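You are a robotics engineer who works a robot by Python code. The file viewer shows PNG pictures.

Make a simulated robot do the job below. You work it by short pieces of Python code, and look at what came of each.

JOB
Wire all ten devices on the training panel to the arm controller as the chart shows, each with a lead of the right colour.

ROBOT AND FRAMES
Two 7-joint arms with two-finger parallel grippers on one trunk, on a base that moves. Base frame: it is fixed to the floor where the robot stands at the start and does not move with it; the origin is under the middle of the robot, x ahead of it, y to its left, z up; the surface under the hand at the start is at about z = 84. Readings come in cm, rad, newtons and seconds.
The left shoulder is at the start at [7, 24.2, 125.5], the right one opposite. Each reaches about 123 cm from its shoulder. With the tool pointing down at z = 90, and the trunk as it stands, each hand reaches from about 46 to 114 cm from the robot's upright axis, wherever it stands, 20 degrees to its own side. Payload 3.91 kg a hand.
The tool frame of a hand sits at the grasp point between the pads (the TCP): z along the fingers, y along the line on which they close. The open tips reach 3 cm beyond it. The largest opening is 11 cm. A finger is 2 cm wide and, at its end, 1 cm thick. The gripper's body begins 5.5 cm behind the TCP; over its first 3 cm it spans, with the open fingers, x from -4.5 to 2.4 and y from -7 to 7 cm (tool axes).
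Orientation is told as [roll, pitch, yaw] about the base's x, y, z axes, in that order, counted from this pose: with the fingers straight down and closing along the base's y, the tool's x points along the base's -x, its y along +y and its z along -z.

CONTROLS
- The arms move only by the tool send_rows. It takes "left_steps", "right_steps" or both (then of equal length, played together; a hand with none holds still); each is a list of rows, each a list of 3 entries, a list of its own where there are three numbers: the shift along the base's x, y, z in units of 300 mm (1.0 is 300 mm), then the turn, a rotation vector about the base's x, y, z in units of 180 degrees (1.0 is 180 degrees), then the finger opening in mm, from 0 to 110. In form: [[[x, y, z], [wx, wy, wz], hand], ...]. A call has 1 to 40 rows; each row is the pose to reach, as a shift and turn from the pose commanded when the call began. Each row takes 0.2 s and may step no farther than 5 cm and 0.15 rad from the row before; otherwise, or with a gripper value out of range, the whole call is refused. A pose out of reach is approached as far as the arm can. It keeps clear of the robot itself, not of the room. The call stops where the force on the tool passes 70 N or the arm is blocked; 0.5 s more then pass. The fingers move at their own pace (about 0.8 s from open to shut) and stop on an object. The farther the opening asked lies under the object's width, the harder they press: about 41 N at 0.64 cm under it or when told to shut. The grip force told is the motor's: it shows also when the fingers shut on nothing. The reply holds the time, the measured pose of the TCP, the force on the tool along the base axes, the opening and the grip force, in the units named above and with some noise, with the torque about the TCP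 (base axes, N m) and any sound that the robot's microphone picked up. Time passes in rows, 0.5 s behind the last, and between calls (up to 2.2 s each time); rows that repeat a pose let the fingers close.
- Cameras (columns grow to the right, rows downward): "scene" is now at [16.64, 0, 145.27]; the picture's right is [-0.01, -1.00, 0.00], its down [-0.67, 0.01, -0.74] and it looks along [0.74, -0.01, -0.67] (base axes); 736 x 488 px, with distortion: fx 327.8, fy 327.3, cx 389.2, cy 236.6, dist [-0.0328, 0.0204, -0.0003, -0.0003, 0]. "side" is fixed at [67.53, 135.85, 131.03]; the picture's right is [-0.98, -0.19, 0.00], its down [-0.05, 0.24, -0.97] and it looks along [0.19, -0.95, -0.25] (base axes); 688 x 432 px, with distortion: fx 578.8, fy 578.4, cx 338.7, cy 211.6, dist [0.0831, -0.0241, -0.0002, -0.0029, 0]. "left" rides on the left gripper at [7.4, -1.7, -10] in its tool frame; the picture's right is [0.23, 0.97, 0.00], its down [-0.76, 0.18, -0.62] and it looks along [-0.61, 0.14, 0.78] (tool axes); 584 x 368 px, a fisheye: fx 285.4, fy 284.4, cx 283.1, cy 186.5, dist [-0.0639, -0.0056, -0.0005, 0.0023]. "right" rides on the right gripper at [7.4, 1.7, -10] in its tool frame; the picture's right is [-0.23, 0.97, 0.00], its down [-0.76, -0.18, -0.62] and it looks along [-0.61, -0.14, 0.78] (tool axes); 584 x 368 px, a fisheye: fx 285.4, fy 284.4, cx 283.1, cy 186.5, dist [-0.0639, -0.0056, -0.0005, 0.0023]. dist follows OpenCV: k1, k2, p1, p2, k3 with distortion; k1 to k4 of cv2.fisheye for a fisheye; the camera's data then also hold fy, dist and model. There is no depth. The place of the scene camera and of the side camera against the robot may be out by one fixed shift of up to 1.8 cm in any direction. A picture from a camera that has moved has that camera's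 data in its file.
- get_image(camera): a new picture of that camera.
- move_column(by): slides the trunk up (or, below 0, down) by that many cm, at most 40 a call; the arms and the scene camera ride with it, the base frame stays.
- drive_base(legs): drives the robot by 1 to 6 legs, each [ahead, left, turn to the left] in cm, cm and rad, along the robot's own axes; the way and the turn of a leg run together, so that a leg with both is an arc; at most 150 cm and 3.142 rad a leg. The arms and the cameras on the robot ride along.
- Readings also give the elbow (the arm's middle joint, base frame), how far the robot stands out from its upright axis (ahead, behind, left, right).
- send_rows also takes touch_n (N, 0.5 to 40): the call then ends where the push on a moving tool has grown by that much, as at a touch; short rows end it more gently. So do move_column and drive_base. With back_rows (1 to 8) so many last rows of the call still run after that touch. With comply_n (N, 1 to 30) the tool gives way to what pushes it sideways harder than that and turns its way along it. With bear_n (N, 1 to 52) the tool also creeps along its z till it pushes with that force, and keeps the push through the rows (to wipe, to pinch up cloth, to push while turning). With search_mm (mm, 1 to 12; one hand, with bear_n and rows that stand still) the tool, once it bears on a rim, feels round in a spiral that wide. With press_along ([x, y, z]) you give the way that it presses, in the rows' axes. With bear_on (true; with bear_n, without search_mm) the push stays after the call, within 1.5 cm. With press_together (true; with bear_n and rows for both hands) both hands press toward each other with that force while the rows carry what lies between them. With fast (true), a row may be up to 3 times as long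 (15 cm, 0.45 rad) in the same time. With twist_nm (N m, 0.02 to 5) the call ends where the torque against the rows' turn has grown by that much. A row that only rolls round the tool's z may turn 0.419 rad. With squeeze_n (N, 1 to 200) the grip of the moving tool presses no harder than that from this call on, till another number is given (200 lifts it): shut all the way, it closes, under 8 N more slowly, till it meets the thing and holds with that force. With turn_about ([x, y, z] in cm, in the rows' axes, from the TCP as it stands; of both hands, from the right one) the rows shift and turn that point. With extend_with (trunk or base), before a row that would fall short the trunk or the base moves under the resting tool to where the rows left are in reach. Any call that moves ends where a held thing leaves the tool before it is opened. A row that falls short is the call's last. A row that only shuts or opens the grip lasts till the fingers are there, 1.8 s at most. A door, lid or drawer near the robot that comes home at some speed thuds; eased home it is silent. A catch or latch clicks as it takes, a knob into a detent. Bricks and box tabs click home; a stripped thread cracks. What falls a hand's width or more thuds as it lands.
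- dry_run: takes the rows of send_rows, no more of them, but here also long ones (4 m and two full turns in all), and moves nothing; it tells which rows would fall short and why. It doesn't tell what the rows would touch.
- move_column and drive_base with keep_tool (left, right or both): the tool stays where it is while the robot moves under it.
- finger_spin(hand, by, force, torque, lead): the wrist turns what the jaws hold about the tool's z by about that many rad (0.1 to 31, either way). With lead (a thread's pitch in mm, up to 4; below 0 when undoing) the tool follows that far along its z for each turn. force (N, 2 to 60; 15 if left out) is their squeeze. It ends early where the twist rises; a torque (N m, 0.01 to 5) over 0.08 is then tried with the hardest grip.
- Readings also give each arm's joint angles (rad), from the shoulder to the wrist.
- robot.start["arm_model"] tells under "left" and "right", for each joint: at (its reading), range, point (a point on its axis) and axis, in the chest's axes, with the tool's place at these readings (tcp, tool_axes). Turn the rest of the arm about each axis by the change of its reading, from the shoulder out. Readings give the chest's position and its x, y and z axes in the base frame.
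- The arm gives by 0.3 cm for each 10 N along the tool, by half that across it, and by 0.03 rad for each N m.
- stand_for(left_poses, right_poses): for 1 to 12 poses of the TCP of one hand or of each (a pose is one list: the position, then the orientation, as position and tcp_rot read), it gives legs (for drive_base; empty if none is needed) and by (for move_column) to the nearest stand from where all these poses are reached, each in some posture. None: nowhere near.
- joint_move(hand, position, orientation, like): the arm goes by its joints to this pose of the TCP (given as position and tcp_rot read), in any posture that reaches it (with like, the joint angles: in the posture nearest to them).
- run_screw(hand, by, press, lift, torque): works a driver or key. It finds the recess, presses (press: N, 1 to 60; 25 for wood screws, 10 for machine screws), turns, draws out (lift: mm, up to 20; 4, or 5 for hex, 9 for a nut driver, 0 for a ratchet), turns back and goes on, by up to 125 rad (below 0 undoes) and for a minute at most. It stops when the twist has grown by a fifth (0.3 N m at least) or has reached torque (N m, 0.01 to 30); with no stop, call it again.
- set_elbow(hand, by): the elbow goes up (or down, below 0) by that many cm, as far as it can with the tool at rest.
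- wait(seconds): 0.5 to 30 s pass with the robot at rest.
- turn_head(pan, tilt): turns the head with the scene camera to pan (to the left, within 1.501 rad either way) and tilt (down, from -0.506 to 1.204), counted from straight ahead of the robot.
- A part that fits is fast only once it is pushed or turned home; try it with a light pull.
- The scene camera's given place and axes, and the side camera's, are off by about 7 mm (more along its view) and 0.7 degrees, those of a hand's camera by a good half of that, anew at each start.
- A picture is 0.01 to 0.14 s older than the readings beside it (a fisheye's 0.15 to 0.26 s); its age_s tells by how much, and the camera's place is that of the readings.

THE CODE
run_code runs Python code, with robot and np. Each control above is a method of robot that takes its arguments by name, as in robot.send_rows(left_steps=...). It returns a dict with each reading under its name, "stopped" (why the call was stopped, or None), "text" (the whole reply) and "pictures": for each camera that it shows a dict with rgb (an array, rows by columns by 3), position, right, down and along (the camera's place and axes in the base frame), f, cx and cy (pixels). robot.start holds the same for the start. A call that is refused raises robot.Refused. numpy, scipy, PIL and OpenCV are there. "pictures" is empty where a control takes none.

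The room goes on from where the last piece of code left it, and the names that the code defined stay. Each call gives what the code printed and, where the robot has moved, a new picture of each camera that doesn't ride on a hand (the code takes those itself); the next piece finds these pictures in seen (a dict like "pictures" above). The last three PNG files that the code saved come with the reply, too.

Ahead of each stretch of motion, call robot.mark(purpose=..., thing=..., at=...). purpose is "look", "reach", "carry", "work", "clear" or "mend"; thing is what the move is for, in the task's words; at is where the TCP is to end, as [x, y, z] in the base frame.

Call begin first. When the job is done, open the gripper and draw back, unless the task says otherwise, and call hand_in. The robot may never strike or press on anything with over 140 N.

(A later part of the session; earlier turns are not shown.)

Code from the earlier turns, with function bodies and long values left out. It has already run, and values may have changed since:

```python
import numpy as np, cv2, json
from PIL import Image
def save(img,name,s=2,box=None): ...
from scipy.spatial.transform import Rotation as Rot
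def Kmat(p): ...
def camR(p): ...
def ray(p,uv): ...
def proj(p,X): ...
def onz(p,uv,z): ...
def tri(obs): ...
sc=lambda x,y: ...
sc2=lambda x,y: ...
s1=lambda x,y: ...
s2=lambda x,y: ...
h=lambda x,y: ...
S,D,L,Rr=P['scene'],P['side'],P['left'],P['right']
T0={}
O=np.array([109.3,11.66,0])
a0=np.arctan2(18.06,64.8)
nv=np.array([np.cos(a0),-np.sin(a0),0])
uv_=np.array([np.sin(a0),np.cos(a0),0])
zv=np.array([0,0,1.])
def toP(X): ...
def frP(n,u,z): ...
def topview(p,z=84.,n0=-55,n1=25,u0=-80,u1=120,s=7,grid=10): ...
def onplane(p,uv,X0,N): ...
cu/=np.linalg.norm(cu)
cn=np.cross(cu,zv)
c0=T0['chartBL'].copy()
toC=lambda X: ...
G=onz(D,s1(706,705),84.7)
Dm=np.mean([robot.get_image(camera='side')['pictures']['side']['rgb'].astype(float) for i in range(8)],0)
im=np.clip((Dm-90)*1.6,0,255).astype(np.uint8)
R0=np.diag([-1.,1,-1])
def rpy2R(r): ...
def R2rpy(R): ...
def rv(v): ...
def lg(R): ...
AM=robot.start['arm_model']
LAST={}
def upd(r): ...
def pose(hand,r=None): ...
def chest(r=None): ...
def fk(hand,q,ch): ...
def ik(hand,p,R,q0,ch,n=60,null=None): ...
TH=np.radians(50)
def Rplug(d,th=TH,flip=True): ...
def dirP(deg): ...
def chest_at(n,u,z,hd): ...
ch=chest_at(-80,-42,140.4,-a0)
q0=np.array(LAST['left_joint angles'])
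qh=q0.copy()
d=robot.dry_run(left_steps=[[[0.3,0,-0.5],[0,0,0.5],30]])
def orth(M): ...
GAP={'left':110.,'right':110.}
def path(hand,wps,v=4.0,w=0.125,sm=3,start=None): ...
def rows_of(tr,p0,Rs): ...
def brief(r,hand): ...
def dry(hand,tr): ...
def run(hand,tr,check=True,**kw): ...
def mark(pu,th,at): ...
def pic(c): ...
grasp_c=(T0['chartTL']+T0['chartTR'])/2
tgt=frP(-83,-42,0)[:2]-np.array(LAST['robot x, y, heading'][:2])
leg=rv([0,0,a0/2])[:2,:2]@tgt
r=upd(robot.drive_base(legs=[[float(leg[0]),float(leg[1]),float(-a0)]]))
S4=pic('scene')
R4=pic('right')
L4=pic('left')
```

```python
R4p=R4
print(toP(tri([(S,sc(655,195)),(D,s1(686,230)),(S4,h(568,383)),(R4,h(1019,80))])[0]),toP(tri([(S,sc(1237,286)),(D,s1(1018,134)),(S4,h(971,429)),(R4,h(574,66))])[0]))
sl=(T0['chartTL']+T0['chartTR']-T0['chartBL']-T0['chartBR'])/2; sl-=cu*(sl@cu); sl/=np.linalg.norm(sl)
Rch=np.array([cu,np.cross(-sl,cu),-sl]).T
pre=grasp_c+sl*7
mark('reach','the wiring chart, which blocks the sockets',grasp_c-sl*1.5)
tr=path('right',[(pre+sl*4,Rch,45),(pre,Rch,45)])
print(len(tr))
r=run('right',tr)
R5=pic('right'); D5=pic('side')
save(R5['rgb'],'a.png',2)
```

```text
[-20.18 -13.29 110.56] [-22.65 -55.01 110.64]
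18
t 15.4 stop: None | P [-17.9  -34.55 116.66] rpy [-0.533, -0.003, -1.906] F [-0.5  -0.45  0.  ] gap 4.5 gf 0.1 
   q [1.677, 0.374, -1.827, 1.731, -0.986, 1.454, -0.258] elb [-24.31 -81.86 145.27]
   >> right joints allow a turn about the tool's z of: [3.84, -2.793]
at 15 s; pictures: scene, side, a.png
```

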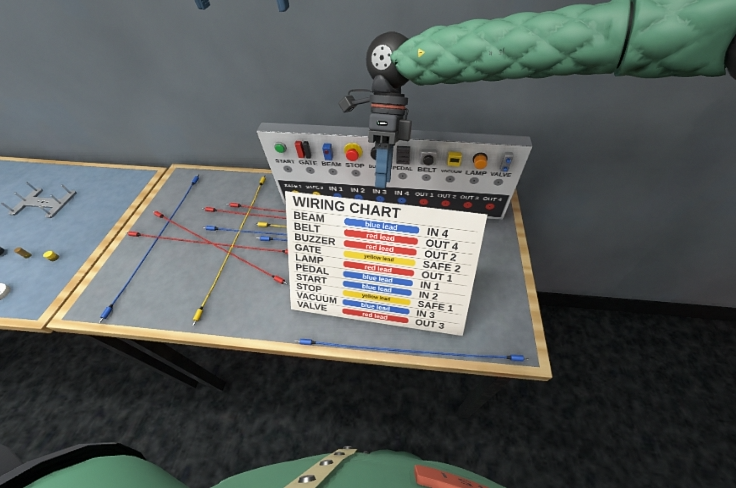

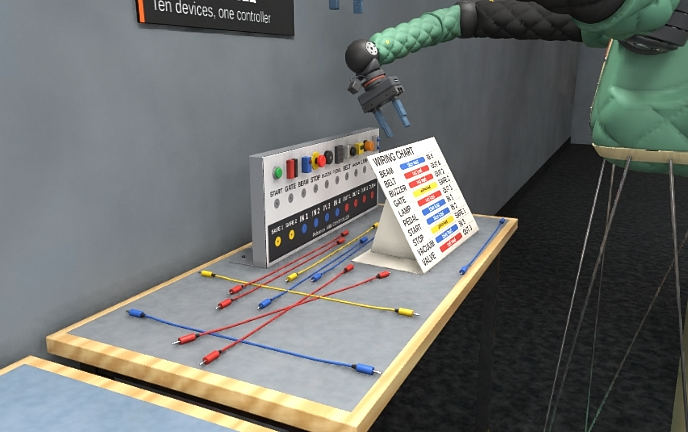

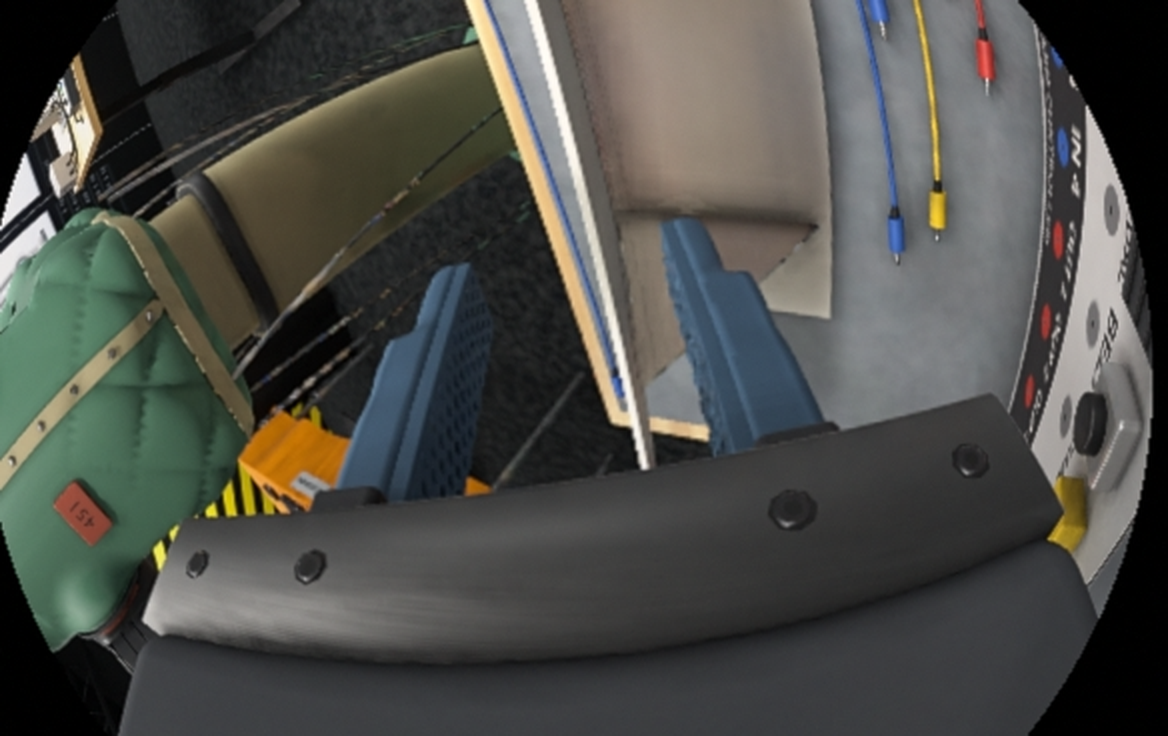

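```python
p,R=pose('right')
for uv in [h(531,5),h(580,190),h(620,350),h(646,460)]:
    X=onplane(R5,uv,grasp_c,sl); print((X-p)@R)
print((grasp_c-p)@R)
```

```text
[7.47 0.71 6.95]
[1.21 0.71 6.96]
[-5.26  0.79  6.97]
[-11.5    0.9    6.98]
[0.25 0.19 6.96]
at 15 s; pictures: none, as the robot has not moved
```

```python
for uv,y in [(h(471,264),-2.25),(h(662,221),2.25)]:
    X=onplane(R5,uv,p+R[:,2]*3,R[:,2]); print((X-p)@R,y)
gp=p+R@np.array([0.25,0.55,8.7])
r=run('right',path('right',[(gp,Rch,45)],v=2.5),touch_n=8)
```

```text
[ 1.3  -2.25  3.  ] -2.25
[1.39 2.76 3.  ] 2.25
t 19.4 stop: None | P [-21.88 -33.9  108.88] rpy [-0.528, 0.007, -1.906] F [ 0.03 -0.1   0.4 ] gap 4.5 gf 0.0 
   q [1.593, 0.365, -1.878, 1.787, -1.084, 1.346, -0.222] elb [-23.77 -81.7  140.64]
   >> right joints allow a turn about the tool's z of: [3.84, -2.793]
at 19 s; pictures: scene, side
```

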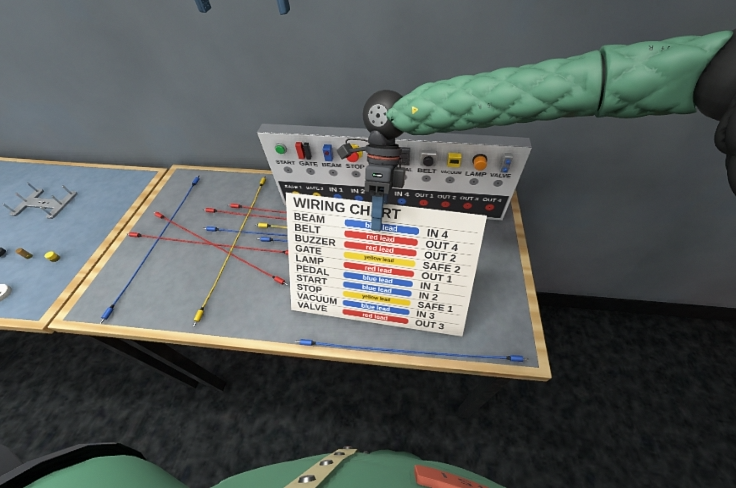

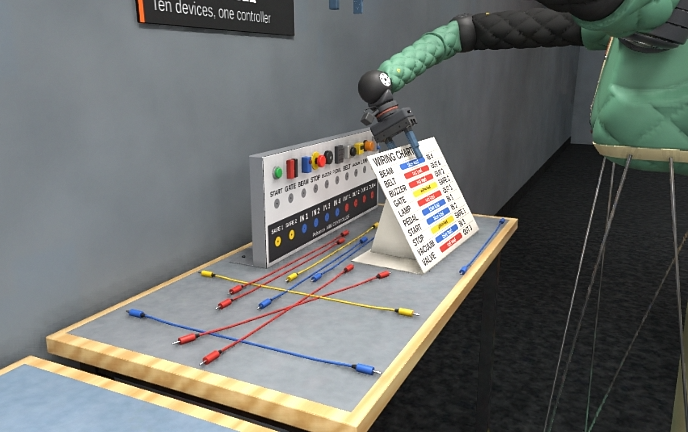

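```python
def grip(hand,g,**kw):
    r=upd(robot.send_rows(**{hand+'_steps':[[[0,0,0],[0,0,0],g]]},**kw)); GAP[hand]=g; brief(r,hand); return r
r=grip('right',0)
CH_POSE=pose('right')
R6=pic('right')
mark('carry','the wiring chart, held aside while wiring',frP(-62,-105,122))
r=run('right',path('right',[(CH_POSE[0]+zv*2,None,0)],v=0.7,sm=1),touch_n=14)
print(r['right_moment'])
R7=pic('right')
save(R6['rgb'],'a.png',1.5);save(R7['rgb'],'b.png',1.5)
```

```text
t 20.6 stop: None | P [-21.9  -33.94 108.86] rpy [-0.524, 0.002, -1.903] F [-0.74 -0.31 -0.4 ] gap 0.27 gf 40.8 
   q [1.595, 0.365, -1.88, 1.789, -1.087, 1.347, -0.22] elb [-23.77 -81.7  140.64]
   >> right joints allow a turn about the tool's z of: [3.84, -2.793]
t 21.9 stop: None | P [-21.94 -33.99 110.77] rpy [-0.525, 0.002, -1.903] F [-0.49  0.28 -2.3 ] gap 0.27 gf 40.8 
   q [1.628, 0.368, -1.874, 1.801, -1.054, 1.356, -0.216] elb [-24.26 -81.47 142.29]
   >> right joints allow a turn about the tool's z of: [3.84, -2.793]
[-0.06, -0.16, -0.02]
at 22 s; pictures: scene, side, a.png, b.png
```

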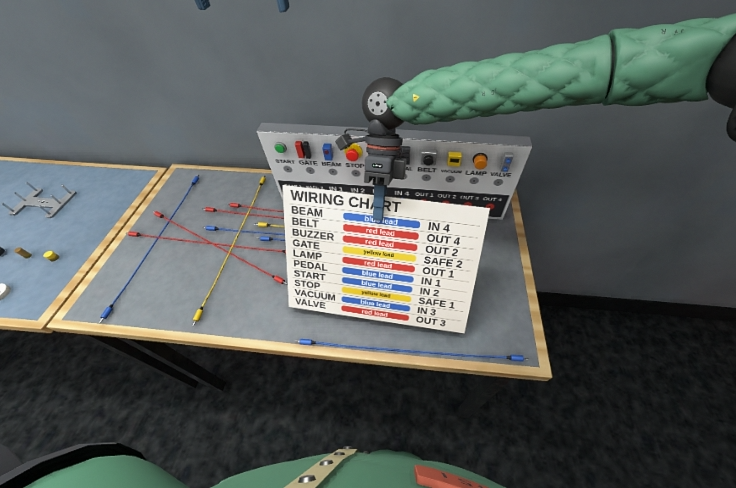

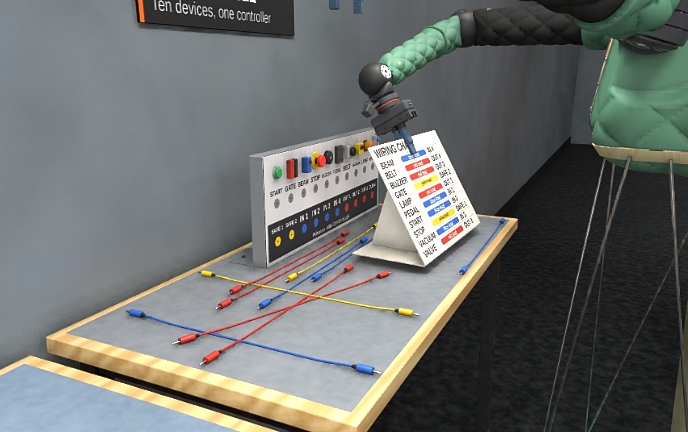

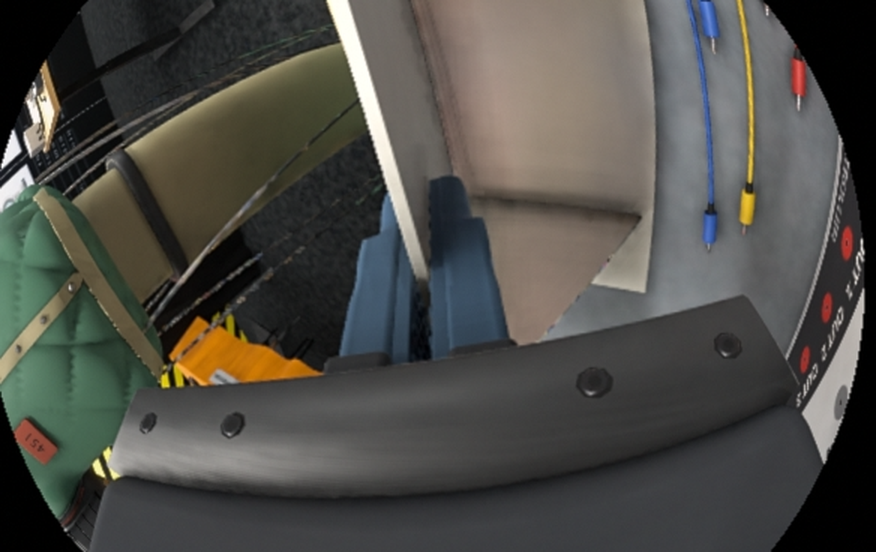

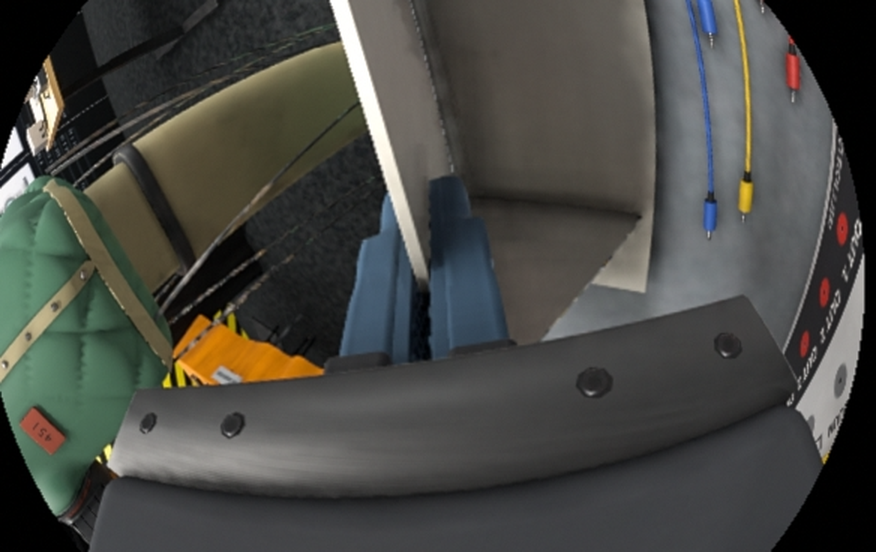

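```python
mark('carry','the wiring chart, held aside while wiring',frP(-35,-102,120))
p,R=pose('right')
tr=path('right',[(p+zv*7,None,0),(frP(-35,-102,120),None,0)],v=3.0,sm=4)
r=run('right',tr)
R8=pic('right'); S5=pic('scene'); L5=pic('left'); D6=pic('side')
save(R8['rgb'],'a.png',1.5)
Image.fromarray(topview(S5,z=84.7,u0=-80,u1=50,s=11)).save('b.png')
```

```text
t 28.8 stop: None | P [ -35.05 -102.05  120.13] rpy [-0.524, 0.004, -1.903] F [ 0.02  0.32 -2.5 ] gap 0.27 gf 41.3 
   q [1.803, 1.592, -1.866, 2.023, -1.342, 1.969, -1.031] elb [ -73.28 -120.01  140.34]
   >> right joints allow a turn about the tool's z of: [4.014, -1.92]
at 29 s; pictures: scene, side, a.png, b.png
```

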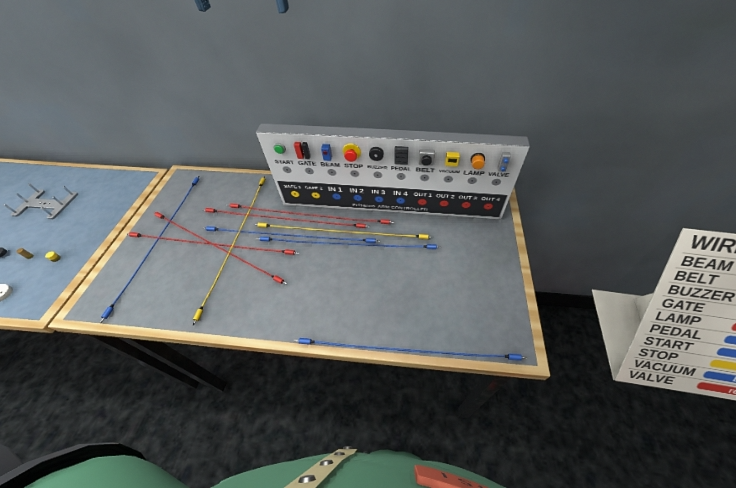

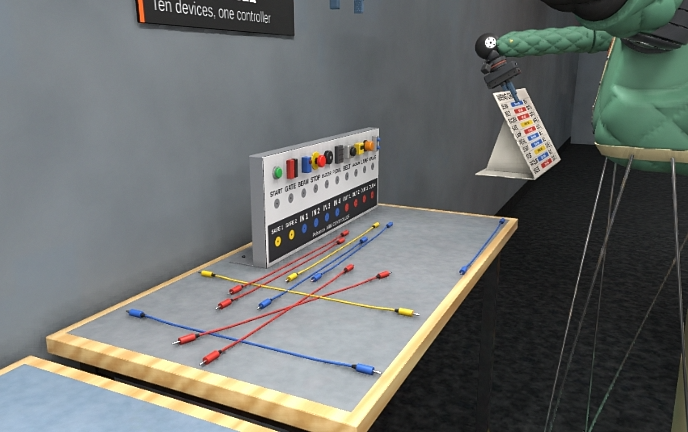

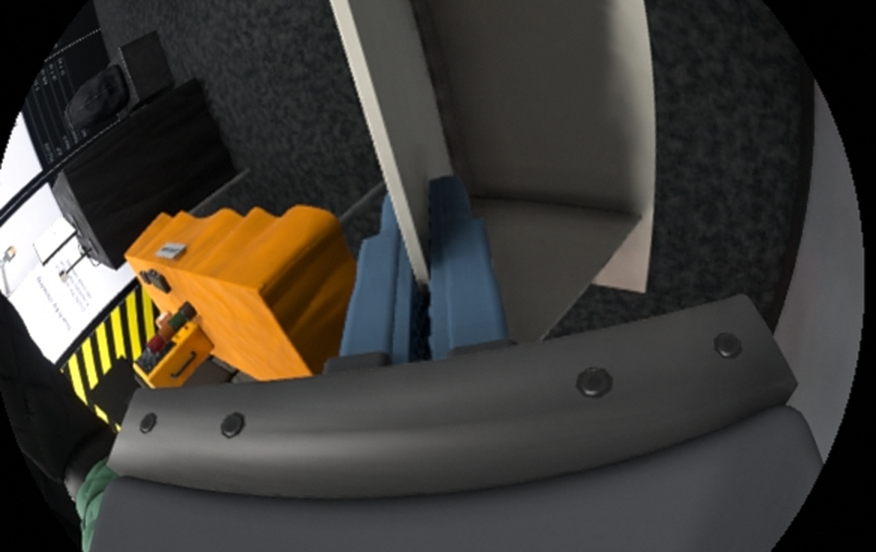

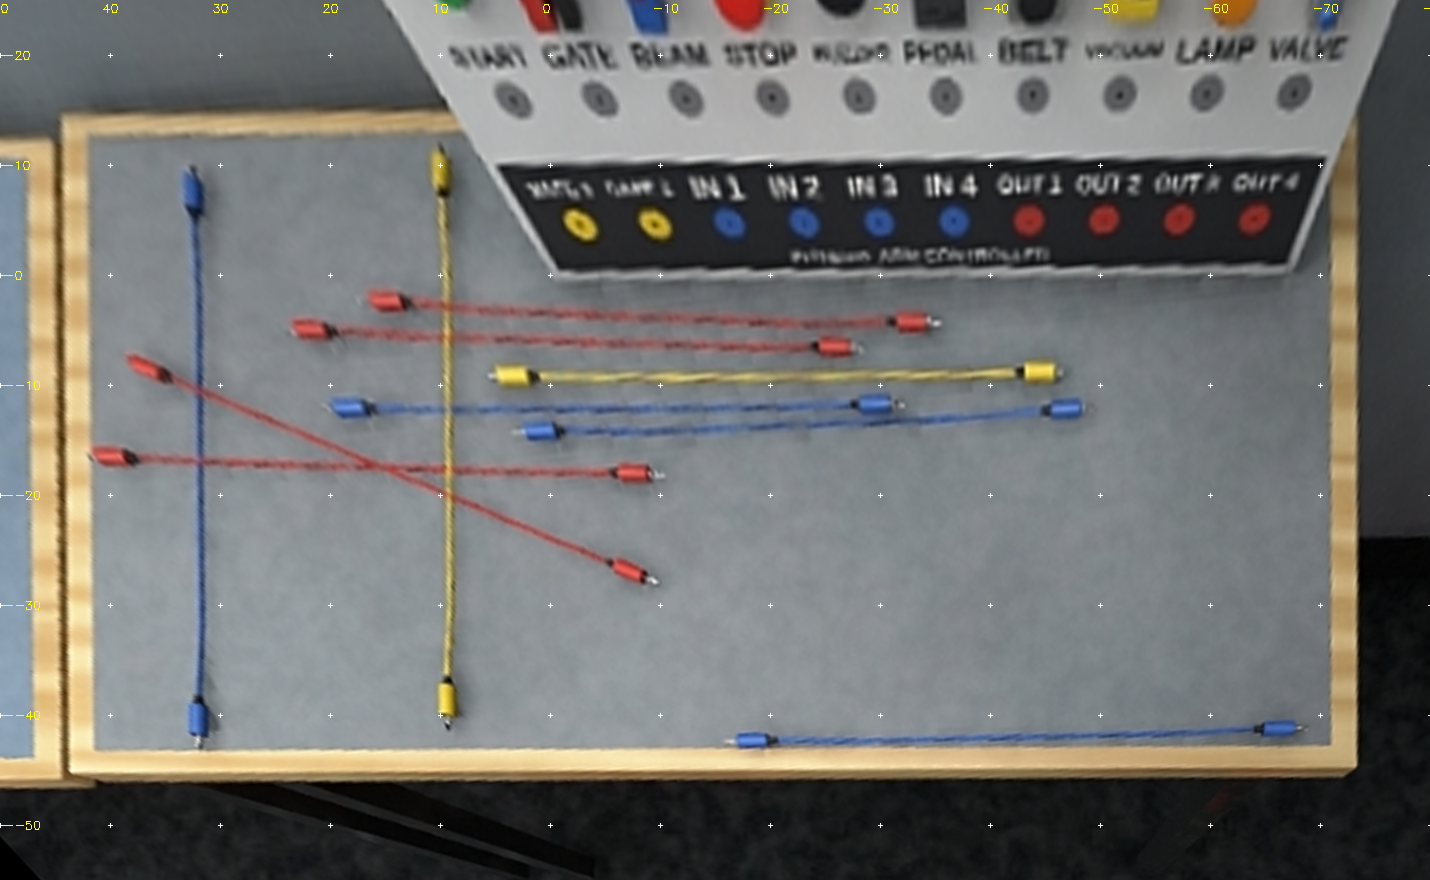

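```python
ch=chest()
qn=np.array([1.5,0.9,-1.8,1.8,1.0,-1.2,0.])
def TCPg(c,d,zt=84.0,clear=0.12,back=0.3,th=TH):
    R=Rplug(d,th); d=R[:,0].copy(); d[2]=0; d/=np.linalg.norm(d)
    C=np.array(c,float)-back*d; C[2]=zt+clear
    return C+R[:,0]-3*R[:,2],R
for nm,(n,u,z,a) in {'hi':(-25,-38,126,-87),'blueC_r':(-12,-44,87,-87),'IN4':(-4,-37,92,0),'blueC_l':(-14,-1,87,93),'BEAM':(-4,-18,101,0),'OUT4':(-3,-62.7,91,0),'VALVE':(-3,-62.7,101,0),'SAFE1':(-3,-5,91,0),'START':(-3,-5,101,0),'blueA_f':(6,33,86,0),'redA_l':(-16,39,86,90),'redA_r':(-18,-6,86,-90),'blueD_l':(-42,-19,86,90),'blueD_r':(-42,-65,86,-90),'yelA_n':(-38,10,86,-180),'mid135':(-28,-15,86,135)}.items():
    R=Rplug(dirP(a))
    q,e=ik('left',frP(n,u,z),R,qn,ch,null=qn); q,e=ik('left',frP(n,u,z),R,q,ch)
    print(nm,q,round(e,3),toP(fk('left',q,ch)[2][3]))
print(LAST['left_joint angles'])
```

```text
hi [ 1.61  0.94 -1.68  2.27  1.79 -0.65  2.83] 0.0 [-41.26  23.97 141.9 ]
blueC_r [ 1.08  0.61 -1.69  1.63  1.82 -0.47  2.24] 0.0 [-35.56  10.73 118.41]
IN4 [ 1.62  0.32 -2.39  1.79  0.34 -1.06 -0.92] 0.0 [-23.99  -2.87 140.41]
blueC_l [ 1.41  0.72 -2.18  1.67  0.99 -1.69 -0.34] 0.0 [-34.47  15.99 131.77]
BEAM [ 1.79  0.7  -2.44  1.97  0.27 -0.91 -1.09] 0.0 [-33.65  15.47 147.21]
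OUT4 [ 1.52 -0.09 -2.29  1.44  0.6  -1.11 -1.  ] 0.0 [-22.75 -25.04 135.75]
VALVE [ 1.66 -0.05 -2.22  1.57  0.69 -1.15 -1.06] 0.0 [-22.31 -22.78 143.02]
SAFE1 [ 1.64  0.83 -2.47  1.8   0.02 -0.73 -1.03] 0.0 [-38.06  21.07 140.69]
START [ 1.82  0.9  -2.49  1.92  0.2  -0.73 -1.19] 0.0 [-41.27  23.53 146.8 ]
blueA_f [ 1.23  1.03 -1.97  1.02 -0.13  0.05 -1.23] 0.0 [-47.61  27.1  128.94]
redA_l [ 1.4   1.11 -2.22  1.39  0.76 -1.24 -0.79] 0.0 [-50.57  29.85 133.99]
redA_r [ 1.06  1.12 -1.74  1.64  2.41 -0.75  1.4 ] 0.0 [-53.    29.64 127.09]
blueD_l [ 1.25  0.55 -2.24  2.13  1.06 -1.93  0.29] 0.0 [-31.64   8.31 123.6 ]
blueD_r [ 0.1   0.2  -0.95  1.97  0.68 -1.12  2.54] 0.0 [-68.72  -9.52  87.51]
yelA_n [ 1.23  1.18 -2.01  1.73  1.78 -1.6   0.51] 0.0 [-54.31  31.27 131.36]
mid135 [ 1.27  0.66 -2.02  1.74  1.54 -1.81  0.41] 0.0 [-33.93  13.12 125.88]
[1.888, 0.955, -1.492, 1.927, -1.278, 1.815, -2.126]
at 29 s; pictures: none, as the robot has not moved
```

```python
ZT=84.05
cP=frP(-12.2,-46.8,84.7); dP=dirP(-87)
g,Rg=TCPg(cP,dP,ZT)
mark('reach','blue lead for BEAM and IN 4, first plug',g)
Rhi=Rplug(dirP(-80),np.radians(30)); phi=frP(-22,-36,124)
q,e=ik('left',phi,Rhi,qn,ch,null=qn); q,e=ik('left',phi,Rhi,q,ch); print(q,e)
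r=upd(robot.joint_move(hand='left',position=phi.tolist(),orientation=R2rpy(Rhi).tolist(),like=q.tolist()))
brief(r,'left')
L6=pic('left'); save(L6['rgb'],'a.png',2)
tr=path('left',[(g+zv*14,Rg,30),(g+zv*7,Rg,24)]); print(len(tr),dry('left',tr))
```

```text
[ 1.6   0.86 -1.61  2.21  1.6  -1.02  3.  ] 0.08464270639309553
t 37.1 stop: None | P [-22.07 -36.02 124.02] rpy [0.001, 0.525, 1.47] F [0.02 0.32 0.1 ] gap 11.0 gf 0.0 
   q [2.264, 0.654, -2.37, 2.239, 1.953, -0.483, 2.937] elb [-39.97  13.7  166.66]
12 every row is in reach
at 37 s; pictures: scene, side, a.png
```

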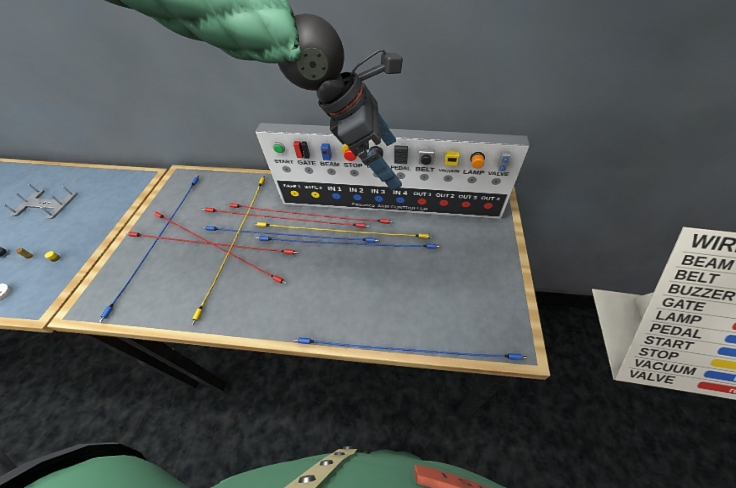

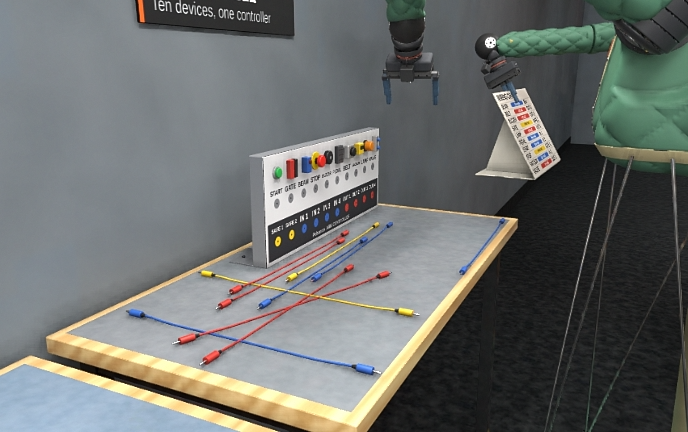

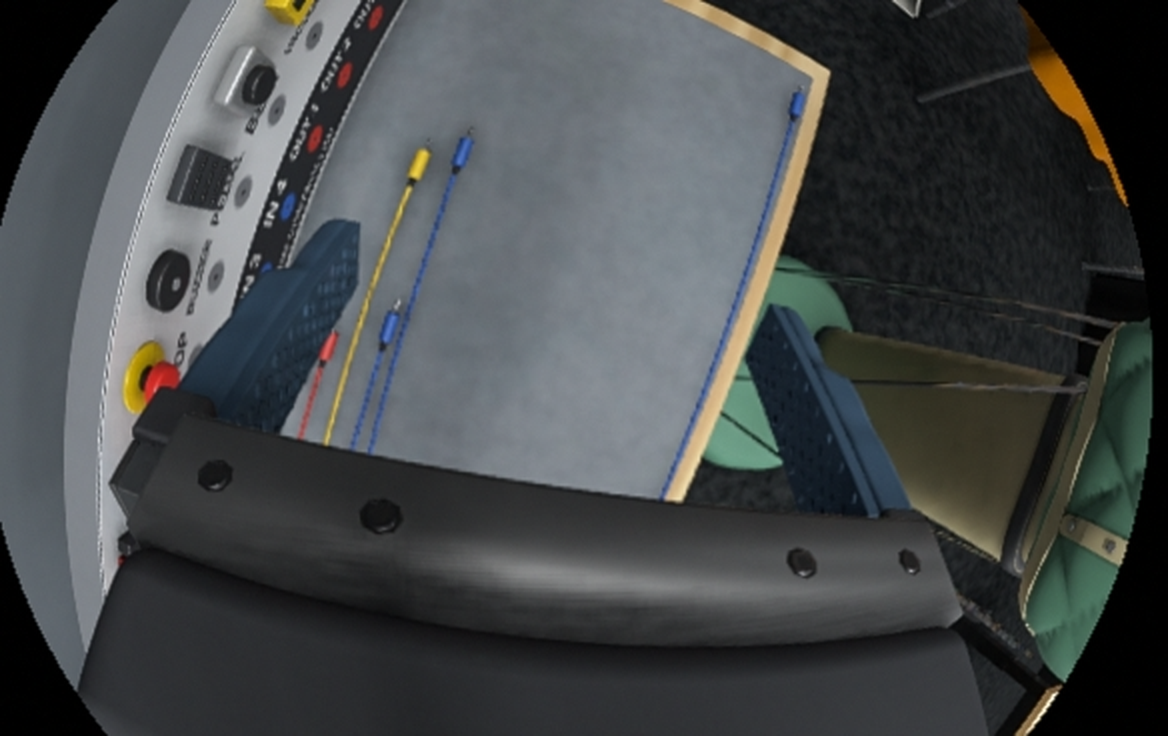

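```python
def simq(tr,hand='left'):
    q=np.array(LAST[hand+'_joint angles']); ch=chest()
    for i,(p,R,_) in enumerate(tr):
        q,e=ik(hand,p,R,q,ch)
        if i%3==0 or i==len(tr)-1: print(i,q,round(e,3),toP(fk(hand,q,ch)[2][3]))
ins=frP(-7,-37.1,91.5)
tr=path('left',[(g+zv*14,Rg,30),(g+zv*7,Rg,24),(g,Rg,24),(g+zv*5,Rg,24),(frP(-15,-41,95),Rplug(dirP(-45),np.radians(30)),24),(ins,Rplug(nv),24)])
print(len(tr),dry('left',tr)); simq(tr)
```

```text
28 left hand would fall short: row 24, 25, 26, 27, 28 (row 24: the arm would meet the robot's body; short by 0.9 cm and 0.087 rad; another posture of the arm reaches the last pose; with extend_with the robot looks for a place from which the rows are in reach)
0 [ 2.22  0.65 -2.36  2.21  1.97 -0.48  2.9 ] 0.0 [-39.38  13.08 165.53]
3 [ 2.01  0.62 -2.32  2.1   1.93 -0.34  2.79] 0.0 [-33.98  11.46 157.74]
6 [ 1.66  0.62 -2.13  1.91  2.   -0.3   2.49] 0.0 [-30.43  11.14 142.59]
9 [ 1.37  0.59 -1.98  1.73  2.05 -0.32  2.23] 0.0 [-30.76   9.82 129.97]
12 [ 1.37  0.57 -2.04  1.71  2.03 -0.26  2.27] 0.0 [-30.29   8.8  129.4 ]
15 [ 1.79  0.3  -2.57  1.85  2.55  0.18  2.36] 0.047 [-24.56  -3.76 148.82]
18 [ 1.98  0.06 -2.57  1.99  2.86  0.39  2.51] 0.609 [-25.47 -16.32 159.32]
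21 [ 2.02 -0.05 -2.57  2.05  2.86  0.67  2.72] 0.945 [-26.28 -22.14 160.97]
24 [ 1.76  0.21 -2.57  1.95  2.86  0.98  2.37] 0.683 [-23.36  -8.39 147.68]
27 [ 0.13 -0.02 -0.37  1.85  2.86  1.16  0.38] 0.006 [-65.54 -19.69  87.35]
at 37 s; pictures: scene, side
```

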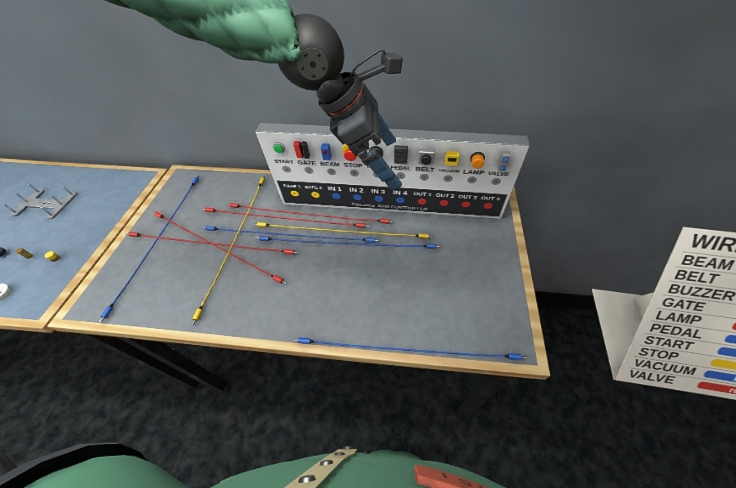

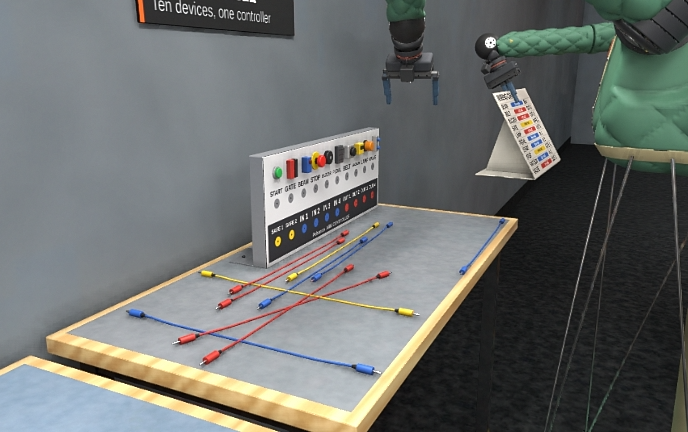

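```python
for t1,t2 in [(25,15),(20,5),(10,0.1)]:
    tr=path('left',[(g+zv*14,Rg,30),(g+zv*7,Rg,24),(g,Rg,24),(g+zv*3,Rg,24),(frP(-14,-42,94),Rplug(dirP(-75),np.radians(t1)),24),(frP(-14,-40,95),Rplug(dirP(-30),np.radians(t2)),24),(ins,Rplug(nv),24)])
    print(len(tr),dry('left',tr)); simq(tr)
```

```text
31 left hand would fall short: row 25, 26, 27, 28, 29, 30, 31 (row 25: the arm would meet the robot's body; short by 0.6 cm and 0.07 rad; another posture of the arm reaches the last pose; with extend_with the robot looks for a place from which the rows are in reach)
0 [ 2.22  0.65 -2.36  2.21  1.97 -0.48  2.9 ] 0.0 [-39.38  13.08 165.53]
3 [ 2.01  0.62 -2.32  2.1   1.93 -0.34  2.79] 0.0 [-33.98  11.46 157.74]
6 [ 1.66  0.62 -2.13  1.91  2.   -0.3   2.49] 0.0 [-30.43  11.14 142.59]
9 [ 1.37  0.59 -1.98  1.73  2.05 -0.32  2.23] 0.0 [-30.76   9.82 129.97]
12 [ 1.42  0.54 -2.11  1.71  2.   -0.25  2.34] 0.0 [-29.16   7.52 131.39]
15 [ 1.9   0.15 -2.57  1.84  2.23  0.03  2.71] 0.337 [-24.37 -11.42 154.81]
18 [ 2.03 -0.02 -2.57  1.93  2.86  0.11  2.53] 0.685 [-26.54 -20.85 161.82]
21 [ 2.13 -0.18 -2.57  1.98  2.86  0.14  3.  ] 0.922 [-29.78 -29.46 165.74]
24 [ 2.14 -0.25 -2.57  2.07  2.86  0.47  3.  ] 1.226 [-30.97 -33.22 165.89]
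27 [ 1.83  0.14 -2.57  1.98  2.86  0.96  2.47] 0.892 [-23.41 -12.23 151.18]
30 [ 0.13 -0.01 -0.37  1.85  2.86  1.16  0.39] 0.007 [-65.45 -19.46  87.36]
33 left hand would fall short: row 26, 27, 28, 29, 30, 31, 32, 33 (row 26: the arm would meet the robot's body; short by 0.8 cm and 0.087 rad; another posture of the arm reaches the last pose; with extend_with the robot looks for a place from which the rows are in reach)
0 [ 2.22  0.65 -2.36  2.21  1.97 -0.48  2.9 ] 0.0 [-39.38  13.08 165.53]
3 [ 2.01  0.62 -2.32  2.1   1.93 -0.34  2.79] 0.0 [-33.98  11.46 157.74]
6 [ 1.66  0.62 -2.13  1.91  2.   -0.3   2.49] 0.0 [-30.43  11.14 142.59]
9 [ 1.37  0.59 -1.98  1.73  2.05 -0.32  2.23] 0.0 [-30.76   9.82 129.97]
12 [ 1.41  0.54 -2.1   1.7   2.   -0.26  2.33] 0.0 [-29.19   7.49 131.15]
15 [ 1.86  0.18 -2.57  1.81  1.87 -0.05  3.  ] 0.212 [-24.11  -9.85 152.96]
18 [ 2.04 -0.05 -2.57  1.89  2.35 -0.02  3.  ] 0.686 [-26.79 -22.56 162.08]
21 [ 2.11 -0.17 -2.57  1.91  2.78 -0.06  3.  ] 0.856 [-29.24 -28.93 164.98]
24 [ 2.16 -0.27 -2.57  1.98  2.86  0.11  3.  ] 1.121 [-31.69 -34.08 166.61]
27 [ 2.13 -0.27 -2.57  2.08  2.86  0.6   3.  ] 1.362 [-30.82 -33.88 165.2 ]
30 [ 1.12  0.59 -1.73  1.91  2.86  1.25  1.61] 0.593 [-34.22   9.38 119.56]
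32 [ 0.14 -0.01 -0.37  1.85  2.86  1.16  0.39] 0.008 [-65.43 -19.39  87.36]
35 left hand would fall short: row 23, 24, 25, 27, 28, 29, 30, 31, 32, 33, 34, 35 (row 23: joint 6, 7 at its end (1 is at the shoulder); short by 0.2 cm and 0.052 rad; another posture of the arm reaches the last pose; with extend_with the robot looks for a place from which the rows are in reach)
0 [ 2.22  0.65 -2.36  2.21  1.97 -0.48  2.9 ] 0.0 [-39.38  13.08 165.53]
3 [ 2.01  0.62 -2.32  2.1   1.93 -0.34  2.79] 0.0 [-33.98  11.46 157.74]
6 [ 1.66  0.62 -2.13  1.91  2.   -0.3   2.49] 0.0 [-30.43  11.14 142.59]
9 [ 1.37  0.59 -1.98  1.73  2.05 -0.32  2.23] 0.0 [-30.76   9.82 129.97]
12 [ 1.41  0.54 -2.09  1.7   2.   -0.27  2.32] 0.0 [-29.19   7.41 130.93]
15 [ 1.81  0.23 -2.57  1.78  1.87 -0.15  2.94] 0.001 [-23.95  -7.09 149.88]
18 [ 2.   -0.03 -2.57  1.83  2.16 -0.19  3.  ] 0.541 [-25.9  -21.5  160.14]
21 [ 2.08 -0.16 -2.57  1.87  2.61 -0.18  3.  ] 0.787 [-28.52 -28.3  163.85]
24 [ 2.14 -0.25 -2.57  1.91  2.86 -0.13  3.  ] 0.994 [-30.86 -32.88 165.9 ]
27 [ 2.17 -0.3  -2.57  2.03  2.86  0.32  3.  ] 1.287 [-32.24 -35.73 166.46]
30 [ 2.08 -0.21 -2.57  2.08  2.86  0.78  3.  ] 1.392 [-28.89 -30.96 163.22]
33 [ 0.16  0.05 -0.42  1.85  2.86  1.19  0.45] 0.035 [-64.19 -16.49  87.62]
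34 [ 0.13 -0.02 -0.37  1.85  2.86  1.16  0.38] 0.006 [-65.55 -19.7   87.35]
at 37 s; pictures: scene, side
```

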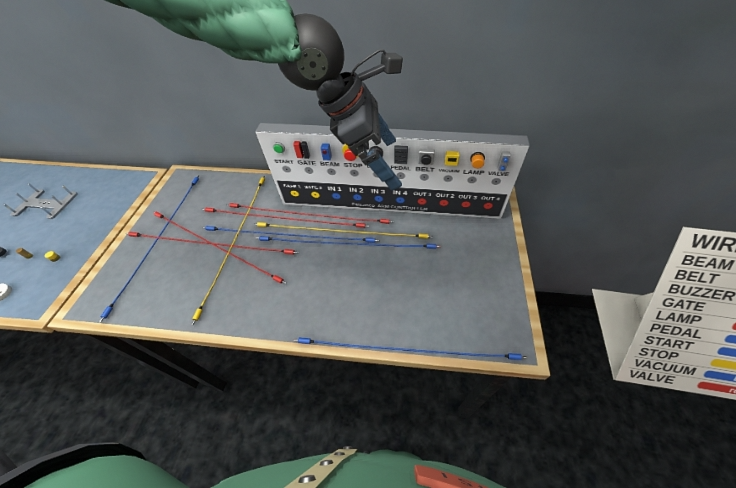

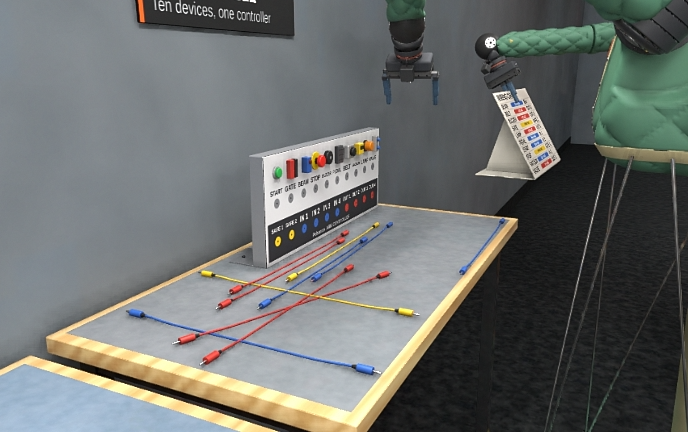

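```python
cP=frP(-9.2,3.5,84.7); dP=dirP(90)
g,Rg=TCPg(cP,dP,ZT)
wp=[(frP(-22,-22,119),Rplug(dirP(-140),np.radians(25)),70),(frP(-18,-8,110),Rplug(dirP(-210),np.radians(30)),40),(g+zv*11-nv*1.5,Rg,24),(g+zv*6,Rg,24)]
tr=path('left',wp+[(g,Rg,24),(g+zv*4,Rg,24),(frP(-8,-5.1,91.5),Rplug(nv),24)])
print(len(tr),dry('left',tr)); simq(tr)
```

```text
47 left hand would fall short: row 15, 16, 17, 18, 19, 20, 21, 22 (row 15: the arm would meet the robot's body; short by 1.0 cm and 1.222 rad; another posture of the arm reaches the last pose; with extend_with the robot looks for a place from which the rows are in reach)
0 [ 2.23  0.67 -2.35  2.21  1.98 -0.51  2.87] 0.0 [-39.88  13.78 165.39]
3 [ 2.11  0.79 -2.25  2.16  2.1  -0.73  2.41] 0.0 [-40.68  18.59 159.26]
6 [ 2.03  0.86 -2.19  2.1   2.17 -0.97  1.95] 0.0 [-41.56  21.17 155.33]
9 [ 1.98  0.88 -2.18  2.04  2.16 -1.17  1.55] 0.0 [-41.79  22.07 153.36]
12 [ 1.93  0.87 -2.18  1.96  2.13 -1.35  1.17] 0.0 [-40.82  21.72 151.69]
15 [ 1.89  0.85 -2.2   1.9   2.03 -1.48  0.8 ] 0.0 [-39.78  21.09 150.47]
18 [ 1.86  0.84 -2.23  1.86  1.88 -1.57  0.44] 0.0 [-39.01  20.59 149.56]
21 [ 1.83  0.78 -2.3   1.82  1.69 -1.62  0.14] 0.0 [-36.67  18.36 148.76]
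24 [ 1.8   0.71 -2.38  1.78  1.47 -1.61 -0.12] 0.0 [-34.29  15.78 147.82]
27 [ 1.77  0.66 -2.48  1.74  1.24 -1.55 -0.34] 0.0 [-32.41  13.58 146.42]
30 [ 1.64  0.59 -2.5   1.62  1.16 -1.46 -0.37] 0.0 [-30.11  10.7  141.02]
33 [ 1.69  0.59 -2.55  1.7   1.03 -1.41 -0.42] 0.0 [-30.27  10.87 142.82]
36 [ 1.7   0.64 -2.57  1.81  0.72 -1.32 -0.55] 0.0 [-31.75  13.09 143.23]
39 [ 1.7   0.72 -2.57  1.88  0.41 -1.19 -0.71] 0.0 [-34.33  16.54 142.9 ]
42 [ 1.7   0.81 -2.57  1.91  0.13 -0.97 -0.88] 0.0 [-37.39  20.   142.56]
45 [ 1.7   0.85 -2.57  1.91 -0.03 -0.8  -0.96] 0.0 [-39.22  21.8  142.45]
46 [ 1.7   0.85 -2.57  1.91 -0.04 -0.79 -0.96] 0.0 [-39.24  21.82 142.45]
at 37 s; pictures: scene, side
```

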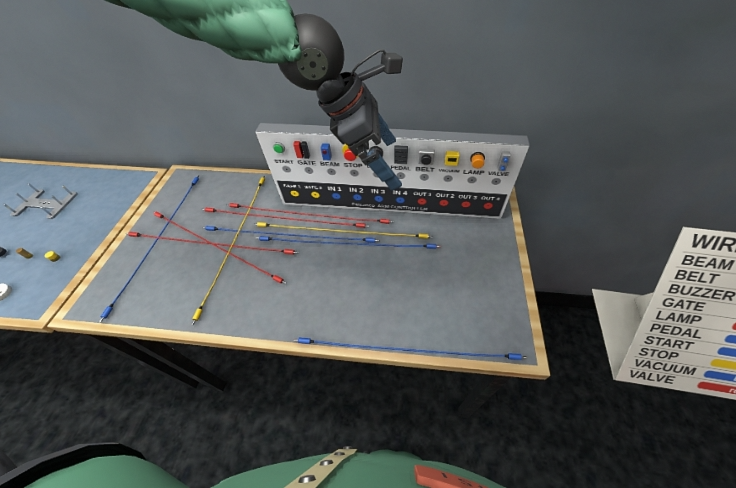

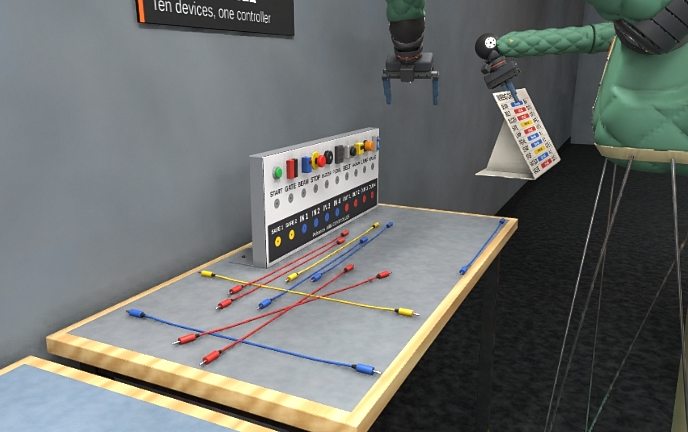

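```python
def rows_of(tr,p0,Rs):
    out=[];prev=np.zeros(3)
    for p,R,g in tr:
        w=lg(R@Rs.T); a=np.linalg.norm(w)
        if a>1e-6:
            w2=w*(a-2*np.pi)/a
            if np.linalg.norm(w2-prev)<np.linalg.norm(w-prev): w=w2
        prev=w
        out.append([((p-p0)/30).tolist(),(w/np.pi).tolist(),float(np.clip(g,0,110))])
    return out
print(len(tr),dry('left',tr))
tr=path('left',wp);print(len(tr),dry('left',tr))
```

```text
47 every row is in reach
32 every row is in reach
at 37 s; pictures: scene, side
```

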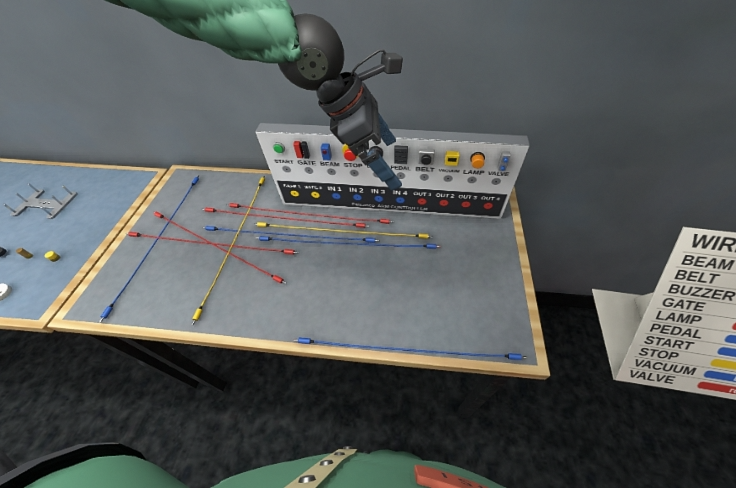

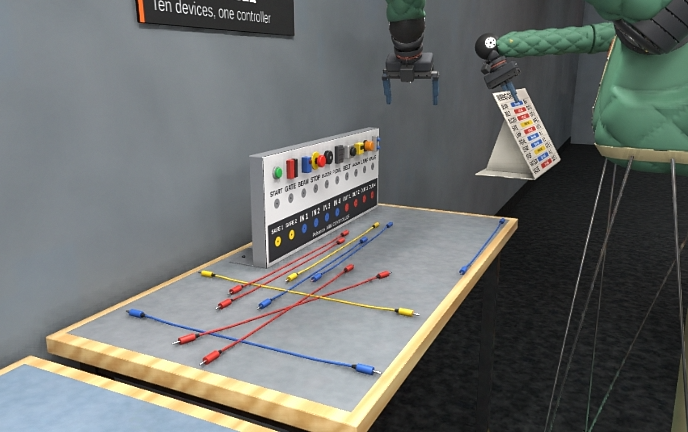

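```python
mark('reach','yellow lead for STOP and SAFE 1, first plug',g)
wp[-1]=(g+zv*6-nv*0.7,Rg,24)
r=run('left',path('left',wp))
def picn(c,n=4):
    ps=[pic(c) for i in range(n)]
    p=dict(ps[-1]); p['rgb']=np.mean([q['rgb'] for q in ps],0).round().astype(np.uint8)
    for k in('position','right','down','along'): p[k]=np.mean([q[k] for q in ps],0)
    p['spread']=np.std([q['position'] for q in ps],0)
    return p
L7=picn('left'); print(L7['spread'])
save(L7['rgb'],'a.png',2)
save(L7['rgb'],'b.png',8,(220,30,380,170))
```

```text
t 43.9 stop: None | P [-9.84  1.57 93.04] rpy [0.0, 0.874, -1.833] F [-0.05  0.19 -0.4 ] gap 2.37 gf 0.1 
   q [1.564, 0.744, -2.264, 1.702, 1.028, -1.66, -0.421] elb [-34.31  17.42 137.57]
   >> left joints allow a turn about the tool's z of: [2.618, -3.84]
[0. 0. 0.]
at 44 s; pictures: scene, side, a.png, b.png
```

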